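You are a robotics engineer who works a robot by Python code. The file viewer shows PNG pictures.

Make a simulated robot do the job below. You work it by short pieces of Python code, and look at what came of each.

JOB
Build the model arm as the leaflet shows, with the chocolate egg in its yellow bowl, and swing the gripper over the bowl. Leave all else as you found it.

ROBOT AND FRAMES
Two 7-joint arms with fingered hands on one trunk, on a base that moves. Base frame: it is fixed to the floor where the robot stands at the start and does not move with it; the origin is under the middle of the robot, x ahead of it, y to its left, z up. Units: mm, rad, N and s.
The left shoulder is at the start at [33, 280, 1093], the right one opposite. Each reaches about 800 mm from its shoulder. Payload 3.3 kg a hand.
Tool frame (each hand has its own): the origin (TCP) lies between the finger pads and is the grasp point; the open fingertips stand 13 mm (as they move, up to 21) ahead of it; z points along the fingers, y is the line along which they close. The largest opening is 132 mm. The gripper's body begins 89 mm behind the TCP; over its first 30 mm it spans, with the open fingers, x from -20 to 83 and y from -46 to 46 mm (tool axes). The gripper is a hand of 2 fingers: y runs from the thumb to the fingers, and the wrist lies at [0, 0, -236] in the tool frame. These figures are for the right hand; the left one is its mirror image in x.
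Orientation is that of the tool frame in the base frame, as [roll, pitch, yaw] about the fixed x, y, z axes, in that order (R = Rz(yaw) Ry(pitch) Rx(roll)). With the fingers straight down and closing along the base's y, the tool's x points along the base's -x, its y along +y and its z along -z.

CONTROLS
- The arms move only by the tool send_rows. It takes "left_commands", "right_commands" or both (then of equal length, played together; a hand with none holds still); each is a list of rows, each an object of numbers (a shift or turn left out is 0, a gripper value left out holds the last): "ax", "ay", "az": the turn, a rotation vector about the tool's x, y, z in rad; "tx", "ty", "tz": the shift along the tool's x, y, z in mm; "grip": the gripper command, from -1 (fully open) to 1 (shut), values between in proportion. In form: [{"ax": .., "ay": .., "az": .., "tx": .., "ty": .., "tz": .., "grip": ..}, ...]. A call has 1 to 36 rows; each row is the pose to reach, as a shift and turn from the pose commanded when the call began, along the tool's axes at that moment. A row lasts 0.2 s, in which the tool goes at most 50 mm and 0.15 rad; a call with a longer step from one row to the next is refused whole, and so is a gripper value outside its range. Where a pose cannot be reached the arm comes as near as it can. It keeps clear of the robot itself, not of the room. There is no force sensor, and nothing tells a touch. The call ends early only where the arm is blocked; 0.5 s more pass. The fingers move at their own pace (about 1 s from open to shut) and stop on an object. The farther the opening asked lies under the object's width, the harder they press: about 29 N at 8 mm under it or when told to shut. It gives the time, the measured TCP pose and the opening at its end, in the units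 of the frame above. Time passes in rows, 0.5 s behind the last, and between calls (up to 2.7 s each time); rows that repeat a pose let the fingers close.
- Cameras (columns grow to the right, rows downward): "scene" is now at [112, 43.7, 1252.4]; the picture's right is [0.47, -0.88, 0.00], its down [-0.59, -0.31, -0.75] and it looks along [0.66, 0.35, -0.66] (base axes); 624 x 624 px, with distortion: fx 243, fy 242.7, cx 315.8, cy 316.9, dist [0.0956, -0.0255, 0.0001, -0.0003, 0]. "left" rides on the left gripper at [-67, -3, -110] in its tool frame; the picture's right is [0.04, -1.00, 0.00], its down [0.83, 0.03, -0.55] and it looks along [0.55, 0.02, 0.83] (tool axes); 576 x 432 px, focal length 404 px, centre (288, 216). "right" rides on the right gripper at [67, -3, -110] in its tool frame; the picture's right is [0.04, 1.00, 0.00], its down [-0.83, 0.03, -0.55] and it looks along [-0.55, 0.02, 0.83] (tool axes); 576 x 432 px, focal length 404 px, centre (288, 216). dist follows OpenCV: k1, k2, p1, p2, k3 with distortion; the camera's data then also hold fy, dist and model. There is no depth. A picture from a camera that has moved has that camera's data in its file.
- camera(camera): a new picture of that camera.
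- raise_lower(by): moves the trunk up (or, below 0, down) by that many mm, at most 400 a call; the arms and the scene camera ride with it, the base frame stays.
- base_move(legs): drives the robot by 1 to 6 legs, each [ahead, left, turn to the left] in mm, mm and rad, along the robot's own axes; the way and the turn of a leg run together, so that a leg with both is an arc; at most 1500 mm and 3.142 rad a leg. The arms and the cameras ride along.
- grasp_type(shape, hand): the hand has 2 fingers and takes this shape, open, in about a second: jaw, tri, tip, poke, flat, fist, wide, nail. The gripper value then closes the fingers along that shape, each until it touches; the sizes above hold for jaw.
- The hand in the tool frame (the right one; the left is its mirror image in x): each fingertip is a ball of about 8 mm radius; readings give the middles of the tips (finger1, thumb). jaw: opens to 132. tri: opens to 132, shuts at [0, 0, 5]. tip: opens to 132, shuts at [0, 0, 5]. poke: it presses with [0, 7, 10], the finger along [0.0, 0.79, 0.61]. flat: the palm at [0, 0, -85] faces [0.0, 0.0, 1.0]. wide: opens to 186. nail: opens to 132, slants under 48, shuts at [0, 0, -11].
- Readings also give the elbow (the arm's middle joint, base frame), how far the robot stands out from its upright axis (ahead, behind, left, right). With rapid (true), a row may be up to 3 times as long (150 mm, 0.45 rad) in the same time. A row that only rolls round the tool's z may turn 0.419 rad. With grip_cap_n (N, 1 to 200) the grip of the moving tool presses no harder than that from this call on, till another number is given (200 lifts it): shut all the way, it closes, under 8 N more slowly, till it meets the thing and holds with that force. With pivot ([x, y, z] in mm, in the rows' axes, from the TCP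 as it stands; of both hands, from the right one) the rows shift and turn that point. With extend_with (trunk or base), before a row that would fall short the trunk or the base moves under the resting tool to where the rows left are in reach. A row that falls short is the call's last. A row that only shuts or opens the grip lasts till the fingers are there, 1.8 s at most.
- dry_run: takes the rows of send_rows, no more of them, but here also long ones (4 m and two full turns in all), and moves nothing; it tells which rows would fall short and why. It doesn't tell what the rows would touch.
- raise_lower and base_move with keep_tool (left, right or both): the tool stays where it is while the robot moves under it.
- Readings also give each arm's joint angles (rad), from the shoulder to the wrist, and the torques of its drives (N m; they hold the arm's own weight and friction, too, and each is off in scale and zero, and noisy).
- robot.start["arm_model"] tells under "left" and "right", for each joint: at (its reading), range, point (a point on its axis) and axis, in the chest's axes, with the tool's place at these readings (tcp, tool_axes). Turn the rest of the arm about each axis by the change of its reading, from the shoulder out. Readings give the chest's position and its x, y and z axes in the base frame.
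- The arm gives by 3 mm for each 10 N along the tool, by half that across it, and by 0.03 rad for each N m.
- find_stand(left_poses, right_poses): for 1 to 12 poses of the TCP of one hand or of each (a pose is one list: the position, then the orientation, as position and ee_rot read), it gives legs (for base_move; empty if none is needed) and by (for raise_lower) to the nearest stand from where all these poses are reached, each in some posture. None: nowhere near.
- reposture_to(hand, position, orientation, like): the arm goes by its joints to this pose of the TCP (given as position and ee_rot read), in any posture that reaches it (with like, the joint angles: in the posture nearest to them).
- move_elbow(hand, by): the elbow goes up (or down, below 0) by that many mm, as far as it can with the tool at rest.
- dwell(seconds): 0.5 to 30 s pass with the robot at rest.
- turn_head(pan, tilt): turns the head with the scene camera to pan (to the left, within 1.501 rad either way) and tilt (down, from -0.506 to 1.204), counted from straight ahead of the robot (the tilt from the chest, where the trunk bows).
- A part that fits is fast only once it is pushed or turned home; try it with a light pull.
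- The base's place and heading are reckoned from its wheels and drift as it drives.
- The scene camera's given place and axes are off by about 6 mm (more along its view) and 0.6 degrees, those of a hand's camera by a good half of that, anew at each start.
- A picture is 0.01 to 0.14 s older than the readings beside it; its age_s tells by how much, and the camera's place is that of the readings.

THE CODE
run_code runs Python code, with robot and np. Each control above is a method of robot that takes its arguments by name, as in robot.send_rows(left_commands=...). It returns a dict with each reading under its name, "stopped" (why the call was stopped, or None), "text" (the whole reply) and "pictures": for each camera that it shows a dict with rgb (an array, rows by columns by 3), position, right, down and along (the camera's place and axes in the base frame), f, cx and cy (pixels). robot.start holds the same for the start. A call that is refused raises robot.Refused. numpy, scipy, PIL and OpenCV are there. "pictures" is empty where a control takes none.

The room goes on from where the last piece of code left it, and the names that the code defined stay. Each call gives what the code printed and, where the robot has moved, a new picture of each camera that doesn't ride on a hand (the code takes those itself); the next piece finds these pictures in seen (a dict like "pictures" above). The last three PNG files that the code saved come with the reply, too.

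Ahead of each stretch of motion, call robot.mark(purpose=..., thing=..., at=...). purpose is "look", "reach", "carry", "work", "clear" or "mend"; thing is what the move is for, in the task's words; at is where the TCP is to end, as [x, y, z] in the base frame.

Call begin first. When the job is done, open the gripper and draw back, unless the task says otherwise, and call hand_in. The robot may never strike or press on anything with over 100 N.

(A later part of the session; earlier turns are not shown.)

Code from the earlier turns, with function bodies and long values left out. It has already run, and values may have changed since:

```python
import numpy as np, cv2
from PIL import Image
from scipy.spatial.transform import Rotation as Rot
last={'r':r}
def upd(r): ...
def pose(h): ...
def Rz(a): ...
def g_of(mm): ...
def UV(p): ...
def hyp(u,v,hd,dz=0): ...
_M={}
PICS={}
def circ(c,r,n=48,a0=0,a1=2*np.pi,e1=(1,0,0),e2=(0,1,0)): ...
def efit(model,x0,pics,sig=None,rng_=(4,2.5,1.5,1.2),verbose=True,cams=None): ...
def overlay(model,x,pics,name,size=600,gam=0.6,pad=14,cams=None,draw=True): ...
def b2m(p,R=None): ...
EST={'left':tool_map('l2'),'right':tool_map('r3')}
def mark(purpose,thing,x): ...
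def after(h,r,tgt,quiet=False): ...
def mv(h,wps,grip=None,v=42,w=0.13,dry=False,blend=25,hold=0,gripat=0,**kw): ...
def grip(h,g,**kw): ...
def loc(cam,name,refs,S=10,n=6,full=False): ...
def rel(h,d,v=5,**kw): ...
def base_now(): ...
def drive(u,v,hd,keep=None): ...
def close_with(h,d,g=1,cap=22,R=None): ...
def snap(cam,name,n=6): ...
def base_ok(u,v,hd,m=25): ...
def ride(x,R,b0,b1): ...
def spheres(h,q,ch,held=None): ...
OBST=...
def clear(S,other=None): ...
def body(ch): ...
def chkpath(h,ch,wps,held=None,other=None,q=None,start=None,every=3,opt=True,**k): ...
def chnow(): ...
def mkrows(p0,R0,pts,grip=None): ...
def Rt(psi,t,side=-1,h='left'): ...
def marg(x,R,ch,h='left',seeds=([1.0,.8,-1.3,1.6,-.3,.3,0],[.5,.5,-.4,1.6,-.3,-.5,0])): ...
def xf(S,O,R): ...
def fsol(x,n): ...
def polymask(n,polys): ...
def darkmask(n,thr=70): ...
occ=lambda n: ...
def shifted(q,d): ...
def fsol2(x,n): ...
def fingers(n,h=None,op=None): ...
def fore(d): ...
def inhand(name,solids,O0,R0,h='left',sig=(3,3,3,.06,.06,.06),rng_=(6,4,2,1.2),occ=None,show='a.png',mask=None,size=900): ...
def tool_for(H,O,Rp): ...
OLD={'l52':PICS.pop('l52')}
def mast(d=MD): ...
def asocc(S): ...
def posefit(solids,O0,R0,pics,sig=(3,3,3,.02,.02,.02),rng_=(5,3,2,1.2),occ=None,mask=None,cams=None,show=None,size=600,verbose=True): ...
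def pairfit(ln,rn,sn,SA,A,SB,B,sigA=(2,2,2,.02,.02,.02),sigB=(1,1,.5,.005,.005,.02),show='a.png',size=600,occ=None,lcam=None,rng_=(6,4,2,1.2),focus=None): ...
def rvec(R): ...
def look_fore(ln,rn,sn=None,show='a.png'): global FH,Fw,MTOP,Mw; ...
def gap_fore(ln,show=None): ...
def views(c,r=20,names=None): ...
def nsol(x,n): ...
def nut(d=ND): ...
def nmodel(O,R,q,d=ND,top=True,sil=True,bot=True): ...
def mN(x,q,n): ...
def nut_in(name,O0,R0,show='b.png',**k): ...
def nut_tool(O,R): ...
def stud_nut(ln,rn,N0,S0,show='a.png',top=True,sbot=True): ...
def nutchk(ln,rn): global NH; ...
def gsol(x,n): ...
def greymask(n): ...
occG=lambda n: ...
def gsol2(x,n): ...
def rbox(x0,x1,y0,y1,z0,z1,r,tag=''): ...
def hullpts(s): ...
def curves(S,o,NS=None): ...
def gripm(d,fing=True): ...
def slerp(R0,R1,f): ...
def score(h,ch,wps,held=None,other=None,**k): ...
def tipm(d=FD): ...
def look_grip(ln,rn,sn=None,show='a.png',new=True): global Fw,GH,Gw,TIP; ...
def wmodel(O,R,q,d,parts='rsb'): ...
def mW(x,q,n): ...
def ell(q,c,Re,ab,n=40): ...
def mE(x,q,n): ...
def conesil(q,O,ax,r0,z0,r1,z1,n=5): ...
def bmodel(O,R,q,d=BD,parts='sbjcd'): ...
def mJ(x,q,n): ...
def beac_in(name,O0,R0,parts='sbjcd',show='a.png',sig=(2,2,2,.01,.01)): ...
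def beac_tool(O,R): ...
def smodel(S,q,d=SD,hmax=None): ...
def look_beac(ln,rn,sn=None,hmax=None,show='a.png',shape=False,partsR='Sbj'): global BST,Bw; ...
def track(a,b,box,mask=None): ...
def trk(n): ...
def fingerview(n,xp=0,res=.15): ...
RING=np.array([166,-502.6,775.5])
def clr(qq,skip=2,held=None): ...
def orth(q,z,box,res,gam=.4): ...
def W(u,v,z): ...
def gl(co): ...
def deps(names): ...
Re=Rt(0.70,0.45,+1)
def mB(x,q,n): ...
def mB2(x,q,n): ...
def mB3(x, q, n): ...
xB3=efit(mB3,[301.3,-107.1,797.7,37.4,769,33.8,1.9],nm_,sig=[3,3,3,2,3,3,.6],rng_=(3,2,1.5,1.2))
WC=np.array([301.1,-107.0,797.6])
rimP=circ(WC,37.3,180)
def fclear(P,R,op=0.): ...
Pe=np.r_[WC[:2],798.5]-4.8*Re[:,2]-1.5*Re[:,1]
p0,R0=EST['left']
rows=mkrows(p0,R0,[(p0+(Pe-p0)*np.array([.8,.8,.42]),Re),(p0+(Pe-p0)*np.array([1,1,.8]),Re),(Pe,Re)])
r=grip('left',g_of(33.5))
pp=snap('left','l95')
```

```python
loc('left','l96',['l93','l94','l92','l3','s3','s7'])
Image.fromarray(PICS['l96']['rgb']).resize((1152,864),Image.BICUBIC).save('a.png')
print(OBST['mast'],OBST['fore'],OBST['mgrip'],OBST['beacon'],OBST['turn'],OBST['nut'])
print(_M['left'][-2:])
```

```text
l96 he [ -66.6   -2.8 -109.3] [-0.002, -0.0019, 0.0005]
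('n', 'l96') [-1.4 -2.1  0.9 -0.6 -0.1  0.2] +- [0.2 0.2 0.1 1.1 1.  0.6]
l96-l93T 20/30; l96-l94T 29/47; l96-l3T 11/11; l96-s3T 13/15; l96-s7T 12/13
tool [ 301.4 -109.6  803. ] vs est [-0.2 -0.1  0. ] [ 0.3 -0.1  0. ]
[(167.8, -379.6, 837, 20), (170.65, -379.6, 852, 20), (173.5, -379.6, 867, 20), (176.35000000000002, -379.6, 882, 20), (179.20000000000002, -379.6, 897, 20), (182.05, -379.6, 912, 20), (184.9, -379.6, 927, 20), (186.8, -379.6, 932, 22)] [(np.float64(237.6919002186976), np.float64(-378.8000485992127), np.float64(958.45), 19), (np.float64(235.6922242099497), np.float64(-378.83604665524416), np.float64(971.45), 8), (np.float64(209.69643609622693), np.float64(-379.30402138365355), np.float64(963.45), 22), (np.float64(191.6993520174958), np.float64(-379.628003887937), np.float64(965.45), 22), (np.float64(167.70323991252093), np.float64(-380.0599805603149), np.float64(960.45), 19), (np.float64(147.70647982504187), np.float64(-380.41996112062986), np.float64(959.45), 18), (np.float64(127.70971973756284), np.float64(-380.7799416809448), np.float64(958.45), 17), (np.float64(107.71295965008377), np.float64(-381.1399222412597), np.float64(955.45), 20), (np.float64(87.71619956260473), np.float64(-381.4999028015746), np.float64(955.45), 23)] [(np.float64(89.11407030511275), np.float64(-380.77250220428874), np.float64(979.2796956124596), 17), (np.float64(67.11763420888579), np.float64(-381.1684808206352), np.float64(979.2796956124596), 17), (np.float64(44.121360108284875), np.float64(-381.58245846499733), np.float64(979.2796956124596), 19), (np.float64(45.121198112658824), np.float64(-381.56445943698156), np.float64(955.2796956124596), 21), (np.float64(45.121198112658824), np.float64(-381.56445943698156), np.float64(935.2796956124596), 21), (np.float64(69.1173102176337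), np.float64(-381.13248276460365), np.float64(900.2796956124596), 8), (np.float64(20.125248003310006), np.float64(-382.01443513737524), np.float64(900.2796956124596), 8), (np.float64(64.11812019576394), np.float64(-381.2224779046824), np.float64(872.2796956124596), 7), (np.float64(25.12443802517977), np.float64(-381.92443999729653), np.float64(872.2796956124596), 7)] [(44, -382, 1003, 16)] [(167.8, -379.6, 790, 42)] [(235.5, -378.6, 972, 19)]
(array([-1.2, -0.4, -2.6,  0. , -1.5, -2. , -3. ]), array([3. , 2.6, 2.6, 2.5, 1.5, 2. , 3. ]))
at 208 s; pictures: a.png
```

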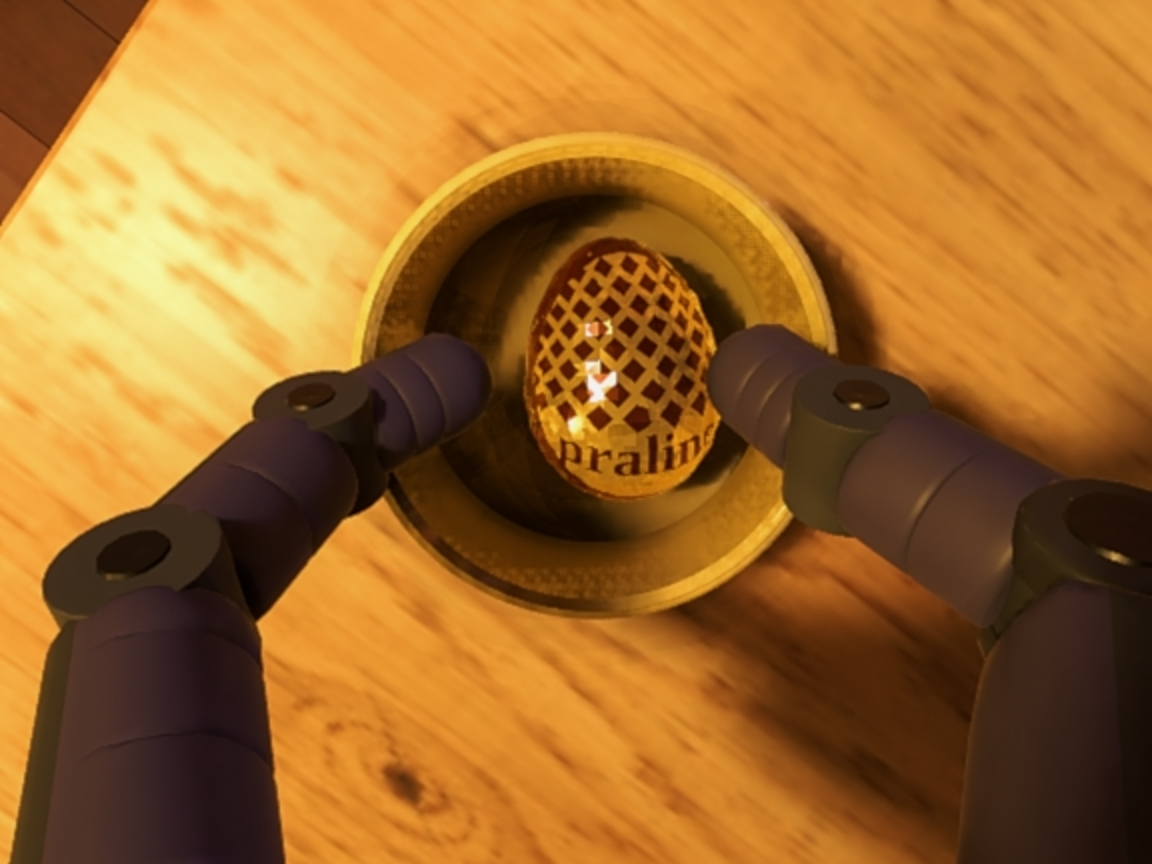

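```python
OBST.pop('egg',None); OBST.pop('bowl',None)
print(RING, base_now(), chnow()[0][2])
lo_,hi_=_M['left'][-2:]
def evalp(b_,dz,psi,t,side=1):
    ch_=hyp(*b_,dz); R_=Rt(psi,t,side); P_=np.array([166,-502.6,775.5+29])-4.8*R_[:,2]
    m_,q_,el_=marg(P_,R_,ch_,seeds=([1.386,0.681,-2.087,1.491,-1.031,-0.539,-1.307],[1.0,.8,-1.3,1.6,-.3,.3,0]))
    if q_ is None: return None
    S_=spheres('left',np.array(q_),ch_); c_=clear(S_,body(ch_))
    return m_,round(c_[:7].min()),round(c_[7:15].min()),q_,el_
for b_ in [(-225,-403,-.28),(-280,-600,-.3),(-330,-785,-.2)]:
    for t_ in (-.3,0,.2,.45):
        for psi in (-.6,0,.5):
            print(b_,t_,psi,evalp(b_,172,psi,t_))
```

```text
[ 166.  -502.6  775.5] [-225.3 -402.9   -0.3] 1270.5999999999992
(-225, -403, -0.28) -0.3 -0.6 None
(-225, -403, -0.28) -0.3 0 (-0.11, 16, 39, [1.04, -0.37, -0.1, 0.24, -0.66, -1.47, 2.89], [86.0, -317.0, 1135.0])
(-225, -403, -0.28) -0.3 0.5 (0.16, 36, 34, [1.44, -0.24, -2.22, 0.72, -0.89, 0.59, -1.19], [120.0, -309.0, 1194.0])
(-225, -403, -0.28) 0 -0.6 (0.1, 71, 50, [1.4, -0.3, -1.98, 0.8, -1.17, 0.07, -2.29], [106.0, -326.0, 1191.0])
(-225, -403, -0.28) 0 0 (0.1, 72, 39, [1.39, -0.3, -1.95, 0.79, -1.19, 0.05, -1.71], [106.0, -326.0, 1189.0])
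(-225, -403, -0.28) 0 0.5 (0.1, 72, 51, [1.39, -0.3, -1.95, 0.79, -1.19, 0.05, -1.21], [105.0, -326.0, 1189.0])
(-225, -403, -0.28) 0.2 -0.6 (0.27, 47, 41, [1.4, -0.13, -1.93, 1.23, -1.09, -0.29, -2.09], [133.0, -285.0, 1188.0])
(-225, -403, -0.28) 0.2 0 (0.14, 69, 40, [1.36, -0.26, -1.88, 1.03, -1.24, -0.31, -1.54], [110.0, -316.0, 1180.0])
(-225, -403, -0.28) 0.2 0.5 (0.03, 65, 57, [1.19, -0.37, -1.49, 0.63, -1.4, -0.62, -1.4], [78.0, -339.0, 1155.0])
(-225, -403, -0.28) 0.45 -0.6 (0.41, 4, 12, [1.26, 0.01, -1.83, 1.5, -1.04, -0.76, -2.1], [138.0, -245.0, 1150.0])
(-225, -403, -0.28) 0.45 0 (0.1, 52, 41, [1.26, -0.3, -1.87, 1.12, -1.34, -0.69, -1.38], [94.0, -324.0, 1157.0])
(-225, -403, -0.28) 0.45 0.5 (0.12, -28, 62, [0.68, -0.28, -1.03, 1.05, -0.41, -1.72, -2.53], [20.0, -294.0, 1049.0])
(-280, -600, -0.3) -0.3 -0.6 (0.28, 101, 61, [1.52, 0.08, -2.29, 0.96, -1.14, 0.48, -2.5], [113.0, -430.0, 1212.0])
(-280, -600, -0.3) -0.3 0 (0.39, 64, 37, [1.5, 0.25, -2.17, 1.04, -1.08, 0.47, -1.99], [122.0, -383.0, 1210.0])
(-280, -600, -0.3) -0.3 0.5 (0.47, 37, 34, [1.48, 0.44, -2.04, 1.22, -1.0, 0.34, -1.5], [124.0, -330.0, 1208.0])
(-280, -600, -0.3) 0 -0.6 (0.44, 74, 53, [1.53, 0.41, -2.07, 1.53, -1.02, -0.07, -2.31], [127.0, -338.0, 1221.0])
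(-280, -600, -0.3) 0 0 (0.42, 71, 38, [1.51, 0.42, -2.05, 1.53, -1.04, -0.09, -1.73], [126.0, -336.0, 1218.0])
(-280, -600, -0.3) 0 0.5 (0.42, 73, 50, [1.51, 0.42, -2.04, 1.53, -1.05, -0.09, -1.23], [126.0, -336.0, 1217.0])
(-280, -600, -0.3) 0.2 -0.6 (0.52, 46, 39, [1.45, 0.58, -1.99, 1.76, -0.95, -0.4, -2.32], [119.0, -290.0, 1205.0])
(-280, -600, -0.3) 0.2 0 (0.41, 69, 40, [1.49, 0.44, -2.04, 1.72, -1.06, -0.41, -1.58], [125.0, -330.0, 1210.0])
(-280, -600, -0.3) 0.2 0.5 (0.35, 90, 57, [1.53, 0.32, -2.1, 1.63, -1.12, -0.31, -1.01], [126.0, -366.0, 1219.0])
(-280, -600, -0.3) 0.45 -0.6 (0.46, 3, 10, [1.3, 0.76, -1.95, 1.95, -0.66, -0.75, -2.54], [95.0, -237.0, 1177.0])
(-280, -600, -0.3) 0.45 0 (0.32, 54, 45, [1.43, 0.37, -2.09, 1.86, -1.15, -0.79, -1.33], [121.0, -348.0, 1192.0])
(-280, -600, -0.3) 0.45 0.5 (0.24, 103, 62, [1.54, 0.08, -2.27, 1.66, -1.23, -0.45, -0.66], [113.0, -432.0, 1217.0])
(-330, -785, -0.2) -0.3 -0.6 (0.03, 102, 61, [1.47, 0.21, -2.52, 0.64, -1.09, 0.69, -2.97], [45.0, -533.0, 1195.0])
(-330, -785, -0.2) -0.3 0 None
(-330, -785, -0.2) -0.3 0.5 (0.23, 34, 31, [1.44, 0.41, -2.34, 0.6, -1.03, 0.8, -2.08], [42.0, -480.0, 1191.0])
(-330, -785, -0.2) 0 -0.6 (0.21, 72, 49, [1.62, 0.65, -2.29, 1.33, -0.85, 0.14, -2.79], [33.0, -414.0, 1241.0])
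(-330, -785, -0.2) 0 0 (0.45, 71, 38, [1.5, 0.7, -2.04, 1.29, -1.01, 0.05, -2.31], [26.0, -403.0, 1220.0])
(-330, -785, -0.2) 0 0.5 (0.43, 71, 47, [1.49, 0.71, -2.0, 1.28, -1.03, 0.03, -1.82], [25.0, -402.0, 1217.0])
(-330, -785, -0.2) 0.2 -0.6 (0.18, 47, 40, [1.62, 0.85, -2.28, 1.56, -0.66, -0.07, -2.82], [7.0, -363.0, 1242.0])
(-330, -785, -0.2) 0.2 0 (0.54, 67, 38, [1.43, 0.86, -1.93, 1.57, -0.93, -0.29, -2.26], [2.0, -363.0, 1211.0])
(-330, -785, -0.2) 0.2 0.5 (0.44, 87, 55, [1.45, 0.76, -1.96, 1.52, -1.03, -0.31, -1.68], [18.0, -388.0, 1212.0])
(-330, -785, -0.2) 0.45 -0.6 (0.03, 5, 13, [1.59, 1.02, -2.38, 1.72, -0.28, -0.23, -2.97], [-27.0, -320.0, 1235.0])
(-330, -785, -0.2) 0.45 0 (0.66, 46, 42, [1.26, 0.99, -1.85, 1.8, -0.71, -0.67, -2.35], [-28.0, -330.0, 1190.0])
(-330, -785, -0.2) 0.45 0.5 (0.39, 92, 63, [1.38, 0.73, -1.96, 1.69, -1.07, -0.7, -1.49], [17.0, -395.0, 1195.0])
at 208 s; pictures: none, as the robot has not moved
```

```python
AX=np.array([168.0,-379.7,0])
def swing_pose(th,r_=80,z_=980.,t=0.,dpsi=0.):
    R_=Rt(th+dpsi,t,1); return AX+Rz(th)@np.array([-r_,0,z_])-4.7*R_[:,2],R_
sd_=([1.386,0.681,-2.087,1.491,-1.031,-0.539,-1.307],[1.7,0.6,-1.8,1.9,-1.0,0.3,-1])
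for b_ in [(-280,-600,-.3),(-300,-620,-.3),(-310,-680,-.25),(-330,-785,-.2)]:
    print(b_,base_ok(*b_,m=75))
    for dz in (172,):
        ch_=hyp(*b_,dz)
        print('  ring',evalp(b_,dz,.5,.25))
        R_=Rt(.7,.25,1); print('  bowl',marg(np.array([301,-108,795.]),R_,ch_,seeds=sd_))
        for t_ in (0,.25):
            for th in (0,.8,1.57): print('  sw',t_,th,marg(*swing_pose(th,t=t_),ch_,seeds=sd_))
```

```text
(-280, -600, -0.3) False
  ring (0.33, 91, 58, [1.53, 0.28, -2.13, 1.65, -1.14, -0.35, -0.95], [125.0, -376.0, 1219.0])
  bowl (0.42, [1.28, 0.97, -1.89, 0.77, -0.83, 0.08, -2.19], [69.0, -182.0, 1190.0])
  sw 0 0 (0.12, [2.22, 0.91, -2.22, 2.4, -1.21, 0.12, -1.44], [67.0, -190.0, 1358.0])
  sw 0 0.8 (0.29, [2.14, 0.69, -2.16, 2.23, -1.15, 0.16, -0.58], [94.0, -250.0, 1366.0])
  sw 0 1.57 (0.33, [2.1, 0.59, -2.17, 1.93, -1.14, 0.25, 0.01], [104.0, -279.0, 1363.0])
  sw 0.25 0 (-1, None, None)
  sw 0.25 0.8 (0.2, [2.2, 0.39, -2.23, 2.32, -1.17, 0.05, -0.27], [98.0, -332.0, 1397.0])
  sw 0.25 1.57 (0.27, [2.12, 0.28, -2.28, 1.78, -1.19, 0.37, 0.08], [105.0, -366.0, 1380.0])
(-300, -620, -0.3) True
  ring (0.34, 92, 59, [1.52, 0.36, -2.1, 1.62, -1.13, -0.35, -1.06], [106.0, -373.0, 1217.0])
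  bowl (0.06, [1.27, 0.79, -2.21, 0.41, -0.68, 0.43, -2.09], [66.0, -243.0, 1169.0])
  sw 0 0 (0.2, [2.24, 0.98, -2.26, 2.31, -1.24, 0.13, -1.59], [37.0, -194.0, 1352.0])
  sw 0 0.8 (0.29, [2.15, 0.76, -2.18, 2.16, -1.17, 0.18, -0.72], [69.0, -252.0, 1361.0])
  sw 0 1.57 (0.31, [2.09, 0.64, -2.18, 1.85, -1.16, 0.26, -0.11], [83.0, -287.0, 1359.0])
  sw 0.25 0 (-1, None, None)
  sw 0.25 0.8 (0.24, [2.2, 0.48, -2.26, 2.27, -1.19, 0.04, -0.4], [78.0, -325.0, 1391.0])
  sw 0.25 1.57 (0.25, [2.11, 0.34, -2.31, 1.73, -1.22, 0.36, -0.02], [88.0, -371.0, 1376.0])
(-310, -680, -0.25) True
  ring (0.37, 93, 60, [1.5, 0.5, -2.06, 1.63, -1.1, -0.39, -1.25], [79.0, -372.0, 1214.0])
  bowl (-1, None, None)
  sw 0 0 (0.18, [2.29, 1.09, -2.31, 2.19, -1.29, 0.15, -1.88], [-14.0, -213.0, 1341.0])
  sw 0 0.8 (0.26, [2.18, 0.87, -2.23, 2.08, -1.21, 0.19, -0.95], [26.0, -265.0, 1354.0])
  sw 0 1.57 (0.28, [2.1, 0.72, -2.21, 1.78, -1.18, 0.27, -0.31], [48.0, -306.0, 1353.0])
  sw 0.25 0 (0.05, [2.32, 1.2, -2.31, 2.47, -1.3, -0.17, -1.7], [-34.0, -191.0, 1328.0])
  sw 0.25 0.8 (0.24, [2.21, 0.65, -2.3, 2.25, -1.23, -0.01, -0.63], [43.0, -319.0, 1380.0])
  sw 0.25 1.57 (0.22, [2.11, 0.43, -2.33, 1.7, -1.24, 0.32, -0.19], [64.0, -383.0, 1371.0])
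(-330, -785, -0.2) False
  ring (0.43, 91, 58, [1.44, 0.76, -1.96, 1.57, -1.03, -0.39, -1.64], [17.0, -388.0, 1210.0])
  bowl (-1, None, None)
  sw 0 0 (0.03, [2.24, 1.25, -2.25, 1.85, -1.44, 0.15, -2.39], [-84.0, -276.0, 1313.0])
  sw 0 0.8 (0.19, [2.22, 1.04, -2.31, 1.85, -1.28, 0.21, -1.4], [-43.0, -316.0, 1340.0])
  sw 0 1.57 (0.24, [2.1, 0.84, -2.28, 1.56, -1.23, 0.31, -0.7], [-5.0, -362.0, 1343.0])
  sw 0.25 0 (0.06, [2.41, 1.5, -2.3, 2.15, -1.41, -0.12, -2.31], [-137.0, -246.0, 1280.0])
  sw 0.25 0.8 (0.17, [2.24, 0.96, -2.35, 2.1, -1.3, -0.06, -1.1], [-34.0, -330.0, 1352.0])
  sw 0.25 1.57 (0.18, [2.1, 0.61, -2.36, 1.57, -1.29, 0.26, -0.54], [20.0, -419.0, 1357.0])
at 208 s; pictures: none, as the robot has not moved
```

```python
x_=efit(mB3,np.r_[xB3[:2]+[.9,-1.1],xB3[2:]],['l96'] if False else ['l93'],sig=[3,3,.01,.01,.01,.01,.01],verbose=False) if False else None
def mB4(x,q,n): return mB3(np.r_[x[:2],xB3[2:]],q,'l93')[:2]
xc=efit(mB4,xB3[:2]+[.9,-1.1],['l96'],sig=[3,3]); overlay(mB4,xc,['l96'],'a.png',size=600)
Rb=Rt(0.70,0.30,1)
Gb=np.r_[xc,790.5]-4.8*Rb[:,2]
p0,R0=EST['left']
wb=[(p0+[0,0,22]+(Gb-p0)*[1,1,0],Rb),(Gb,Rb)]
BB=(-305,-650,-.28); b0=base_now()
Rw=Rb
TOP=np.array([166,-502.6,1066.])-4.8*Rw[:,2]*[1,1,0]
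L0,RL0=ride(TOP,Rw,BB,b0); print(L0,np.round(Rot.from_matrix(RL0@Rb.T).as_rotvec(),3))
wl=[(Gb+[0,0,60],Rb),(L0,RL0)]
ch=chnow(); held=[(0,0,18,44)]
q_=chkpath('left',ch,wl,held=held,start=(Gb,Rb),every=2,v=30)
chB=hyp(*BB,ch[0][2]-1092)
Pw=np.array([166,-502.6,775.5+29.2])-4.8*Rw[:,2]
q_=chkpath('left',chB,[(Pw+[0,0,20],Rw)],held=held,start=(TOP,Rw),q=q_,every=2,v=30)
sw=[swing_pose(th,t=-.3) for th in np.linspace(0,np.pi/2,7)]
mid=[(Pw+[-12,-10,130],Rt(.6,.2,1)),(np.array([125,-470,1060.]),Rt(.3,-.1,1)),(sw[0][0]+[0,0,60],sw[0][1]),(sw[0][0]+[0,0,22],sw[0][1])]
q_=chkpath('left',chB,mid,start=(Pw,Rw),q=q_,every=1)
q_=chkpath('left',chB,sw[1:],start=sw[0],q=q_,every=2)
print(base_ok(*BB,m=75))
```

```text
fit [302.16, -108.439] sd [0.02, 0.03] rms 0.49
[ 244.8 -257.3 1066. ] [-0. -0. -0.]
12 rows
0 e 0 m 0.45 [1.4, 0.74, -2.02, 1.42, -1.01, -0.35, -1.46] [301.0, -109.0, 810.0] elb [141.0, -31.0, 1218.0] clr -14 19
2 e 0 m 0.29 [1.54, 0.78, -1.99, 1.58, -1.18, -0.33, -1.36] [298.0, -118.0, 866.0] elb [141.0, -22.0, 1250.0] clr 42 19
4 e 0 m 0.24 [1.75, 0.7, -2.13, 1.73, -1.23, -0.22, -1.14] [286.0, -150.0, 913.0] elb [150.0, -44.0, 1296.0] clr 90 19
6 e 0 m 0.25 [1.95, 0.57, -2.24, 1.84, -1.22, -0.07, -0.96] [273.0, -183.0, 960.0] elb [149.0, -74.0, 1347.0] clr 126 19
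8 e 0 m 0.26 [2.11, 0.45, -2.27, 1.9, -1.21, 0.09, -0.84] [261.0, -216.0, 1007.0] elb [139.0, -103.0, 1392.0] clr 107 19
10 e 0 m 0.27 [2.25, 0.34, -2.26, 1.9, -1.2, 0.26, -0.76] [248.0, -249.0, 1054.0] elb [119.0, -131.0, 1432.0] clr 86 19
11 e 0 m 0.27 [2.28, 0.31, -2.26, 1.9, -1.19, 0.3, -0.75] [245.0, -257.0, 1066.0] elb [113.0, -138.0, 1441.0] clr 84 19
9 rows
0 e 0 m 0.28 [2.32, 0.34, -2.26, 1.98, -1.19, 0.25, -0.69] [165.0, -504.0, 1051.0] elb [49.0, -385.0, 1434.0] clr 74 19
2 e 0 m 0.29 [2.14, 0.34, -2.27, 1.96, -1.17, 0.08, -0.66] [165.0, -504.0, 992.0] elb [73.0, -393.0, 1392.0] clr 57 19
4 e 0 m 0.30 [1.95, 0.33, -2.26, 1.89, -1.16, -0.07, -0.67] [165.0, -504.0, 933.0] elb [91.0, -399.0, 1341.0] clr 57 19
6 e 0 m 0.32 [1.76, 0.32, -2.25, 1.76, -1.15, -0.2, -0.74] [165.0, -504.0, 874.0] elb [99.0, -404.0, 1288.0] clr 50 19
8 e 0 m 0.34 [1.6, 0.32, -2.21, 1.64, -1.13, -0.29, -0.82] [165.0, -504.0, 829.0] elb [98.0, -404.0, 1245.0] clr 6 19
11 rows
0 e 0 m 0.33 [1.6, 0.34, -2.18, 1.64, -1.14, -0.3, -0.85] [163.0, -505.0, 830.0] elb [98.0, -399.0, 1243.0] clr 54 18
1 e 0 m 0.28 [1.71, 0.39, -2.15, 1.77, -1.18, -0.22, -0.83] [159.0, -508.0, 872.0] elb [100.0, -387.0, 1276.0] clr 64 11
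2 e 0 m 0.28 [1.85, 0.41, -2.16, 1.86, -1.19, -0.11, -0.83] [155.0, -512.0, 914.0] elb [96.0, -378.0, 1314.0] clr 62 13
3 e 0 m 0.29 [1.98, 0.47, -2.16, 1.94, -1.17, 0.02, -0.89] [149.0, -508.0, 954.0] elb [87.0, -358.0, 1348.0] clr 65 13
4 e 0 m 0.30 [2.1, 0.58, -2.16, 1.98, -1.17, 0.18, -1.06] [141.0, -495.0, 991.0] elb [73.0, -326.0, 1372.0] clr 66 15
5 e 0 m 0.28 [2.22, 0.65, -2.18, 1.98, -1.19, 0.36, -1.23] [132.0, -481.0, 1028.0] elb [57.0, -301.0, 1393.0] clr 72 15
6 e 0 m 0.26 [2.32, 0.71, -2.22, 1.95, -1.21, 0.51, -1.42] [123.0, -464.0, 1056.0] elb [42.0, -283.0, 1406.0] clr 75 17
7 e 0 m 0.23 [2.35, 0.77, -2.3, 1.94, -1.24, 0.58, -1.63] [110.0, -432.0, 1054.0] elb [34.0, -265.0, 1403.0] clr 53 17
8 e 0 m 0.17 [2.36, 0.83, -2.35, 1.92, -1.3, 0.61, -1.86] [97.0, -399.0, 1048.0] elb [29.0, -249.0, 1396.0] clr 38 17
9 e 0 m 0.13 [2.29, 0.87, -2.35, 1.9, -1.34, 0.58, -1.99] [89.0, -380.0, 1027.0] elb [32.0, -240.0, 1378.0] clr 20 18
10 e 0 m 0.15 [2.21, 0.89, -2.32, 1.89, -1.32, 0.53, -1.99] [89.0, -380.0, 1006.0] elb [38.0, -239.0, 1364.0] clr 2 18
13 rows
0 e 0 m 0.19 [2.14, 0.9, -2.31, 1.88, -1.27, 0.48, -1.92] [90.0, -385.0, 984.0] elb [43.0, -238.0, 1350.0] clr -13 17
2 e 0 m 0.24 [2.12, 0.92, -2.27, 1.89, -1.22, 0.48, -1.64] [94.0, -405.0, 984.0] elb [41.0, -233.0, 1345.0] clr -19 17
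4 e 0 m 0.28 [2.08, 0.95, -2.2, 1.89, -1.19, 0.46, -1.37] [103.0, -423.0, 984.0] elb [39.0, -228.0, 1337.0] clr -4 15
6 e 0 m 0.31 [2.04, 0.98, -2.14, 1.88, -1.16, 0.42, -1.11] [116.0, -438.0, 984.0] elb [38.0, -223.0, 1329.0] clr 9 15
8 e 0 m 0.34 [2.01, 1.0, -2.08, 1.88, -1.13, 0.36, -0.85] [133.0, -450.0, 984.0] elb [37.0, -220.0, 1323.0] clr 26 15
10 e 0 m 0.36 [1.98, 1.01, -2.04, 1.87, -1.1, 0.3, -0.6] [153.0, -456.0, 984.0] elb [36.0, -217.0, 1318.0] clr 44 13
12 e 0 m 0.38 [1.96, 1.02, -2.02, 1.86, -1.09, 0.24, -0.41] [168.0, -458.0, 984.0] elb [36.0, -216.0, 1315.0] clr 48 16
True
at 208 s; pictures: a.png
```

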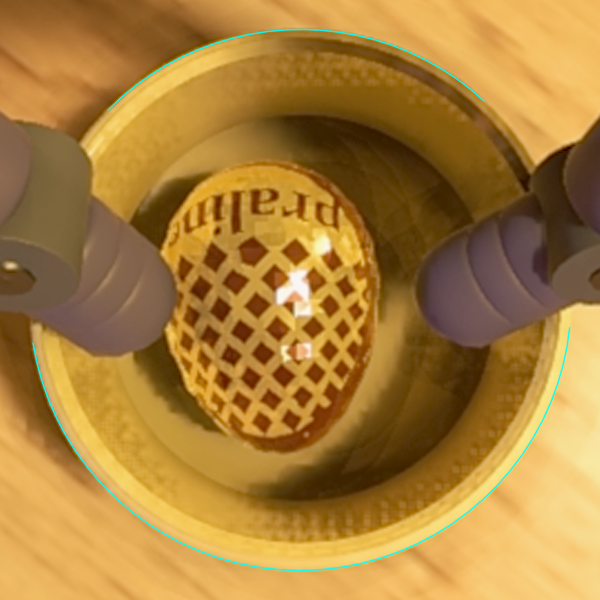

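```python
mark('reach','yellow bowl',Gb)
p0,R0=EST['left']
U=np.r_[Gb[:2],p0[2]+24]
pts_=[(p0+[0,0,12],R0),(p0+[0,0,21],R0),((p0+U)/2+[0,0,12],slerp(R0,Rb,.35)),(U,slerp(R0,Rb,.7)),(U-[0,0,2],Rb),(U-[0,0,11],Rb),(Gb+[0,0,8],Rb),(Gb,Rb)]
rows=mkrows(p0,R0,pts_)
for k_,g_ in enumerate([33.5,33.5,62,88,96,96,96,92]): rows[k_]['grip']=g_of(g_)
print(robot.dry_run(left_commands=rows)['text'][:100])
r=upd(robot.send_rows(left_commands=rows)); after('left',r,(Gb,Rb))
loc('left','l97',['l96','l93','l94','l92','l3','s3','s7'])
Image.fromarray(PICS['l97']['rgb']).resize((1152,864),Image.BICUBIC).save('a.png')
def mB5(x,q,n):
    return mB3(np.r_[x[:2],xB3[2:]],q,'l93')[:2]
xc2=efit(mB5,xc,['l97'],sig=[3,3])
P_,R_=EST['left']; print('bowl centre in tool',R_.T@(np.r_[xc2,790.5]-P_))
```

```text
every row is in reach
left fingertips at the last pose, as now bent (base frame): [[676.0, 146.0, 79
left t 209.7 stop None at [ 302.  -107.   794.3] err [ 0.9  2.4 -0.8] [3.0, -7.0, -1.0] open 92.4 tips [[0.4, 54.1, 4.9], [0.1, -54.3, 4.9]] 
   q [1.381, 0.728, -2.053, 1.407, -0.972, -0.361, -1.456] tq [12.98, 0.7, 4.6, -0.12, 0.01, -0.23, 0.04] elb [ 141.8  -30.8 1211.6]
l97 he [ -67.    -1.4 -110.3] [-0.0013, 0.0001, -0.0032]
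('n', 'l97') [-0.2 -1.9  0.3 -0.   0.1  0.4] +- [0.2 0.2 0.1 1.  1.1 0.7]
l97-l96T 11/15; l97-l93T 19/21; l97-l94T 12/14; l97-l3T 15/16; l97-s3T 15/16; l97-s7T 22/22
tool [ 300.6 -107.8  794.9] vs est [-0.5  1.5 -0.2] [ 2.5 -6.   2.2]
fit [302.228, -108.237] sd [0.02, 0.02] rms 0.47
bowl centre in tool [ 0.4 -1.3  4.5]
at 210 s; pictures: scene, a.png
```

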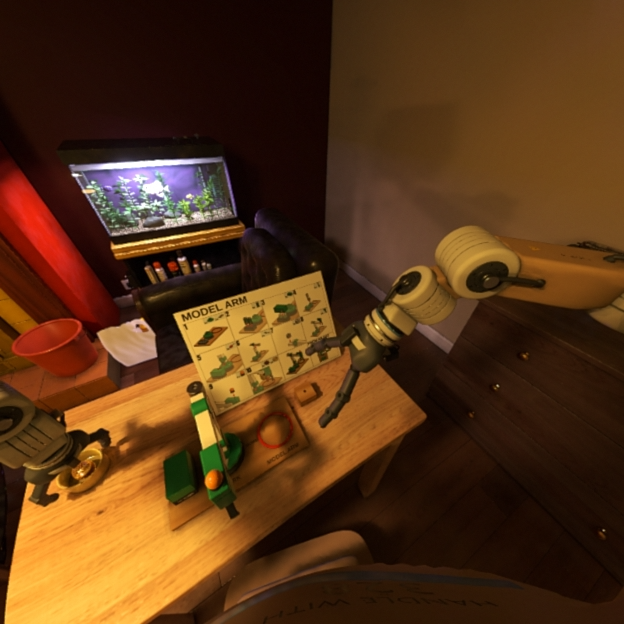

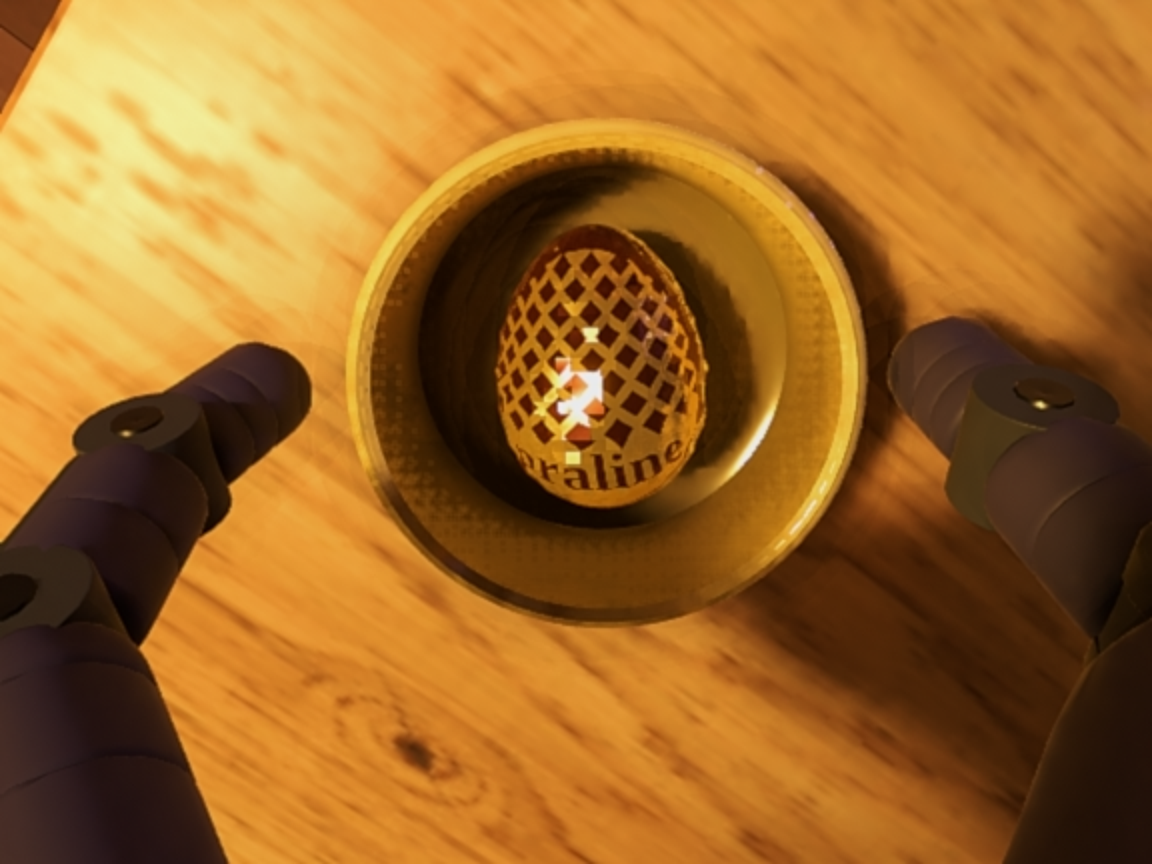

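```python
r=close_with('left',-1.2*EST['left'][1][:,1],1,cap=15)
pp=snap('left','l98'); OLD['l98']=PICS.pop('l98')
Image.fromarray(pp['rgb']).resize((1152,864),Image.BICUBIC).save('a.png')
```

```text
left t 211.4 stop None at [ 303.2 -108.2  794.5] err [ 1.9  0.5 -0.4] [-1.0, -2.0, -3.0] open 70.3 tips [[-0.7, 42.0, 5.5], [-0.5, -45.5, 4.9]] 
   q [1.379, 0.724, -2.051, 1.4, -0.969, -0.36, -1.457] tq [12.97, 0.72, 4.59, -0.77, -0.05, -0.16, -0.02] elb [ 142.6  -31.6 1212.9]
l98 he [ -67.8   -1.1 -110.1] [-0.002, 0.0005, -0.0017]
at 211 s; pictures: scene, a.png
```

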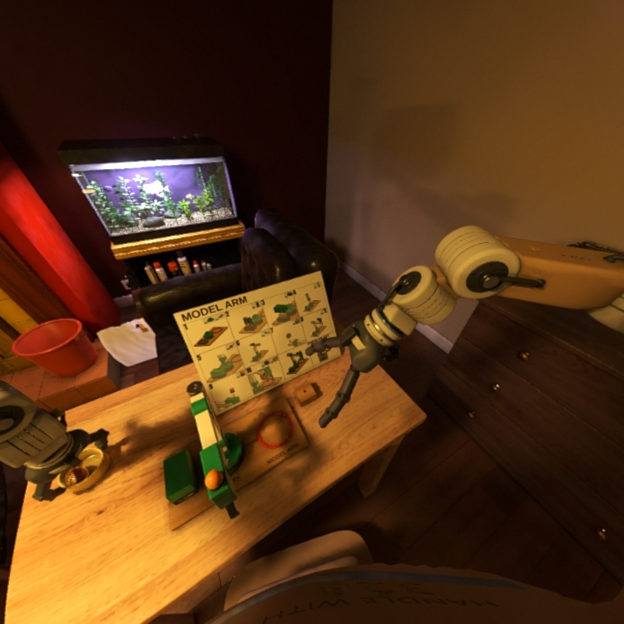

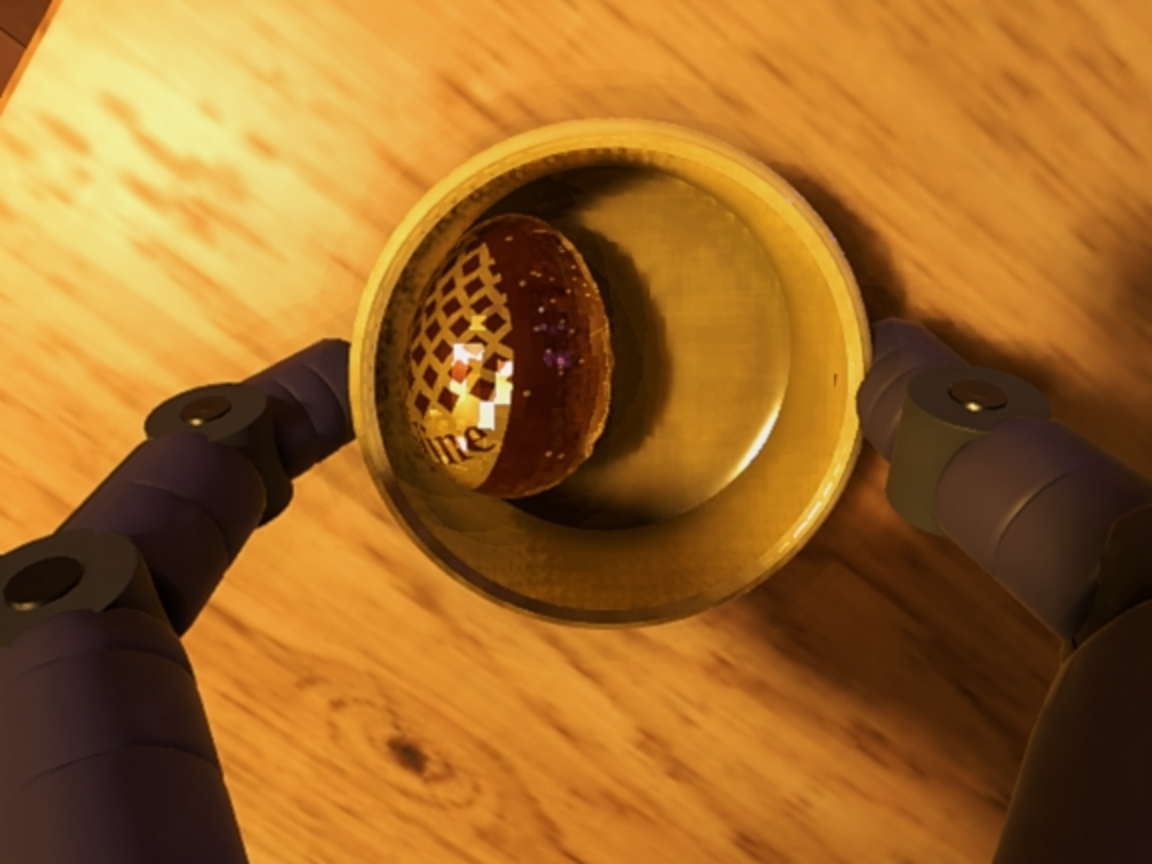

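```python
mark('carry','yellow bowl with the egg',Pw)
GB0=EST['left']
r=rel('left',(0,0,16),v=8)
pp=snap('left','l99'); OLD['l99']=PICS.pop('l99')
Image.fromarray(np.hstack([cv2.resize(OLD[n_]['rgb'][40:340,150:460],(775,750),interpolation=cv2.INTER_CUBIC) for n_ in ('l98','l99')])).save('a.png')
```

```text
left t 212.4 stop None at [ 304.7 -107.7  810.6] err [ 3.3  1.1 -0.3] [-1.0, -2.0, -3.0] open 70.0 tips [[-0.7, 42.0, 5.5], [-0.5, -45.5, 4.9]] 
   q [1.419, 0.749, -2.039, 1.45, -1.016, -0.361, -1.436] tq [13.9, 1.1, 4.82, -0.29, -0.16, -0.22, -0.1] elb [ 139.4  -27.6 1222.4]
l99 he [ -66.6   -0.5 -110.4] [-0.0006, -0.0004, -0.0025]
at 212 s; pictures: scene, a.png
```

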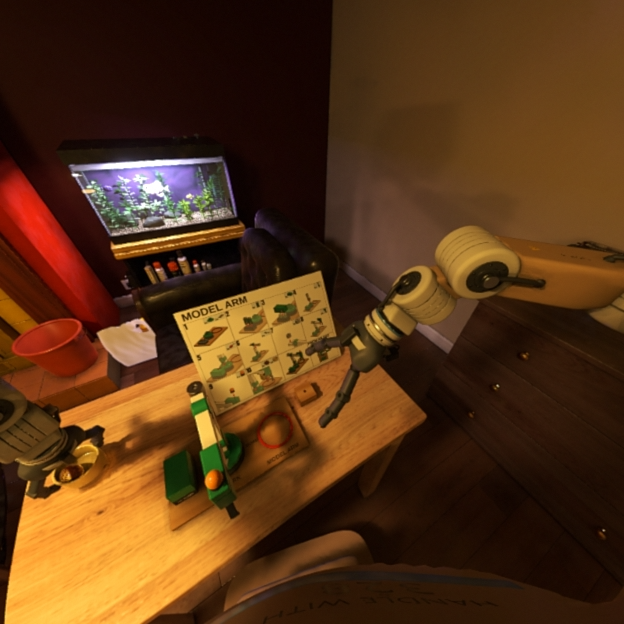

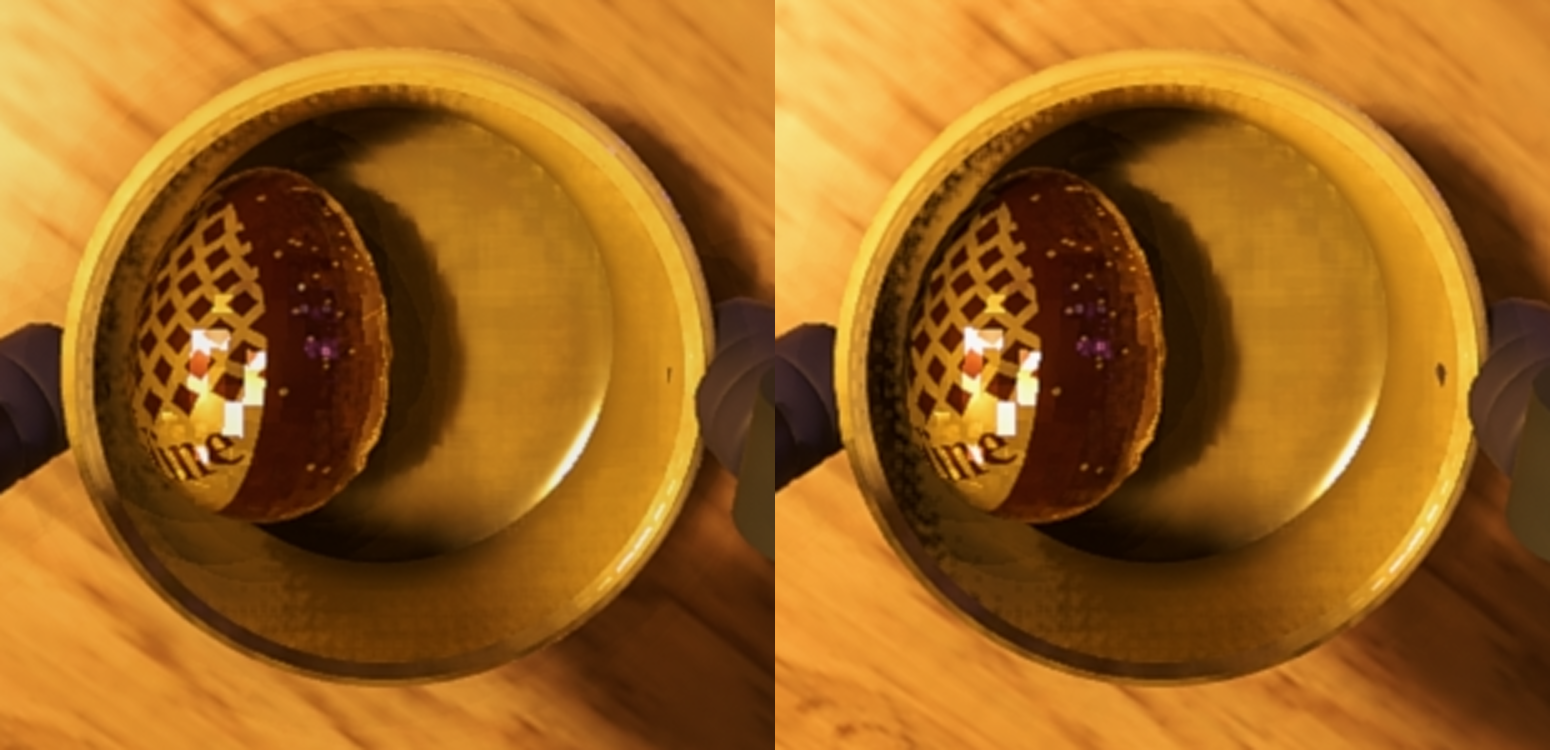

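```python
print(UV(last['r']['right_elbow']), {k_:v_ for k_,v_ in last['r'].items() if 'stand' in k_ or 'out' in k_})
p0,R0=EST['left']
wl=[(p0+[0,0,50],R0),(L0,R0)]
print(mv('left',wl,v=32,dry=True))
r=mv('left',wl,v=32)
pp=snap('left','l100'); OLD['l100']=PICS.pop('l100')
Image.fromarray(pp['rgb']).resize((1152,864),Image.BICUBIC).save('a.png')
print(chnow()[0], b2m(*pose('left'))[0], b2m(*pose('right'))[0])
```

```text
[-122.9 -917.8 1253.1] {"left joints allow a turn about the tool's z of": [1.745, -4.887], 'stands out': [486.0, 299.0, 534.0, 531.0]}
11 every row is in reach
True
left t 215.8 stop None at [ 243.8 -257.6 1065. ] err [-1.  -0.4 -1. ] [1.0, 3.0, -2.0] open 69.8 tips [[-0.7, 42.0, 5.5], [-0.5, -45.5, 4.9]] 
   q [2.243, 0.337, -2.166, 1.906, -1.292, 0.274, -0.745] tq [12.96, 0.36, 4.6, -2.14, -0.46, -0.26, 0.03] elb [ 118.4 -130.4 1429.2]
l100 he [ -67.4   -2.  -109.5] [0.0004, -0.0018, 0.0019]
[ 208.1 -223.1 1268.1] [ 243.8 -257.6 1065. ] [  92.  -585.4 1037.2]
at 216 s; pictures: scene, a.png
```

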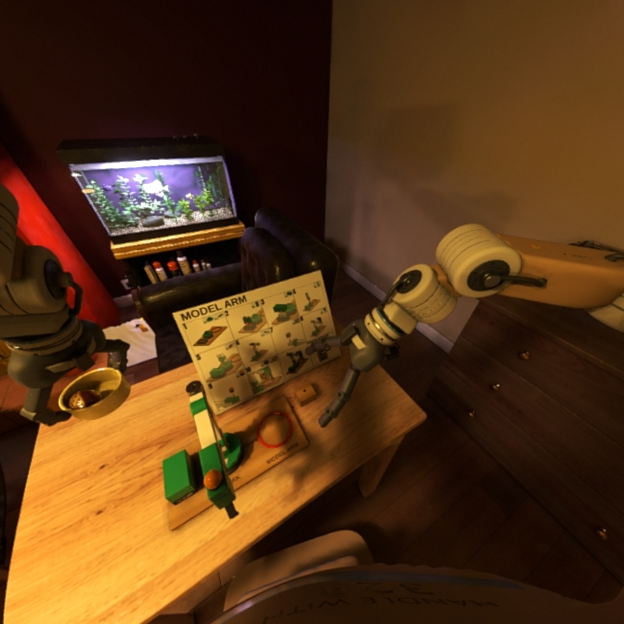

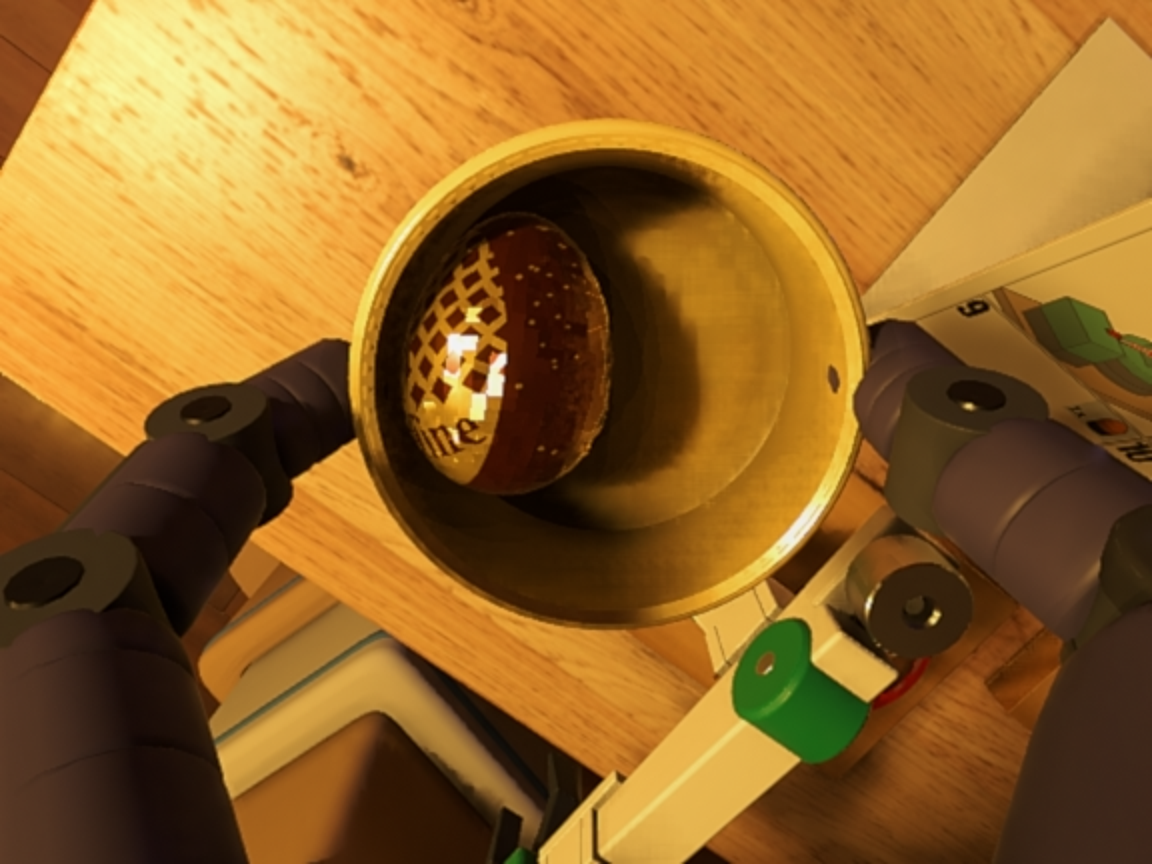

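```python
mark('carry','yellow bowl with the egg',TOP)
b0=base_now()
r=drive(-305,-650,b0[2])
for cam_,nm2,refs in (('scene','s22',['s13','s20','s7','s3','s6','s5']),('left','l101',['l97','l93','l3','l2','l38','l32','l25','s22','s7']),('right','r74',['r62','r64','r56','r45','r41','r34','s22'])):
    pp=snap(cam_,nm2); OLD[nm2]=PICS.pop(nm2)
Image.fromarray(np.hstack([OLD['l101']['rgb'],OLD['r74']['rgb'][::-1,::-1]])).resize((1728,648),Image.BICUBIC).save('a.png')
```

```text
left [ 164.6 -506.9 1064.7] moved [ -80.3 -249.6   -1.3] [2.243, 0.337, -2.166, 1.904, -1.292, 0.274, -0.745]
right [  12.6 -834.1 1036.9] moved [ -79.  -249.7    0.7] [1.485, 0.791, -1.414, 2.079, -0.986, 0.133, -0.188]
stopped None base [-302.398, -645.524, -0.279] t 218.1
l101 he [ -67.8   -1.3 -109.5] [0.0003, 0.001, 0.0006]
r74 he [  65.5   -1.8 -109. ] [0.0013, 0.0019, -0.0011]
at 218 s; pictures: scene, a.png
```

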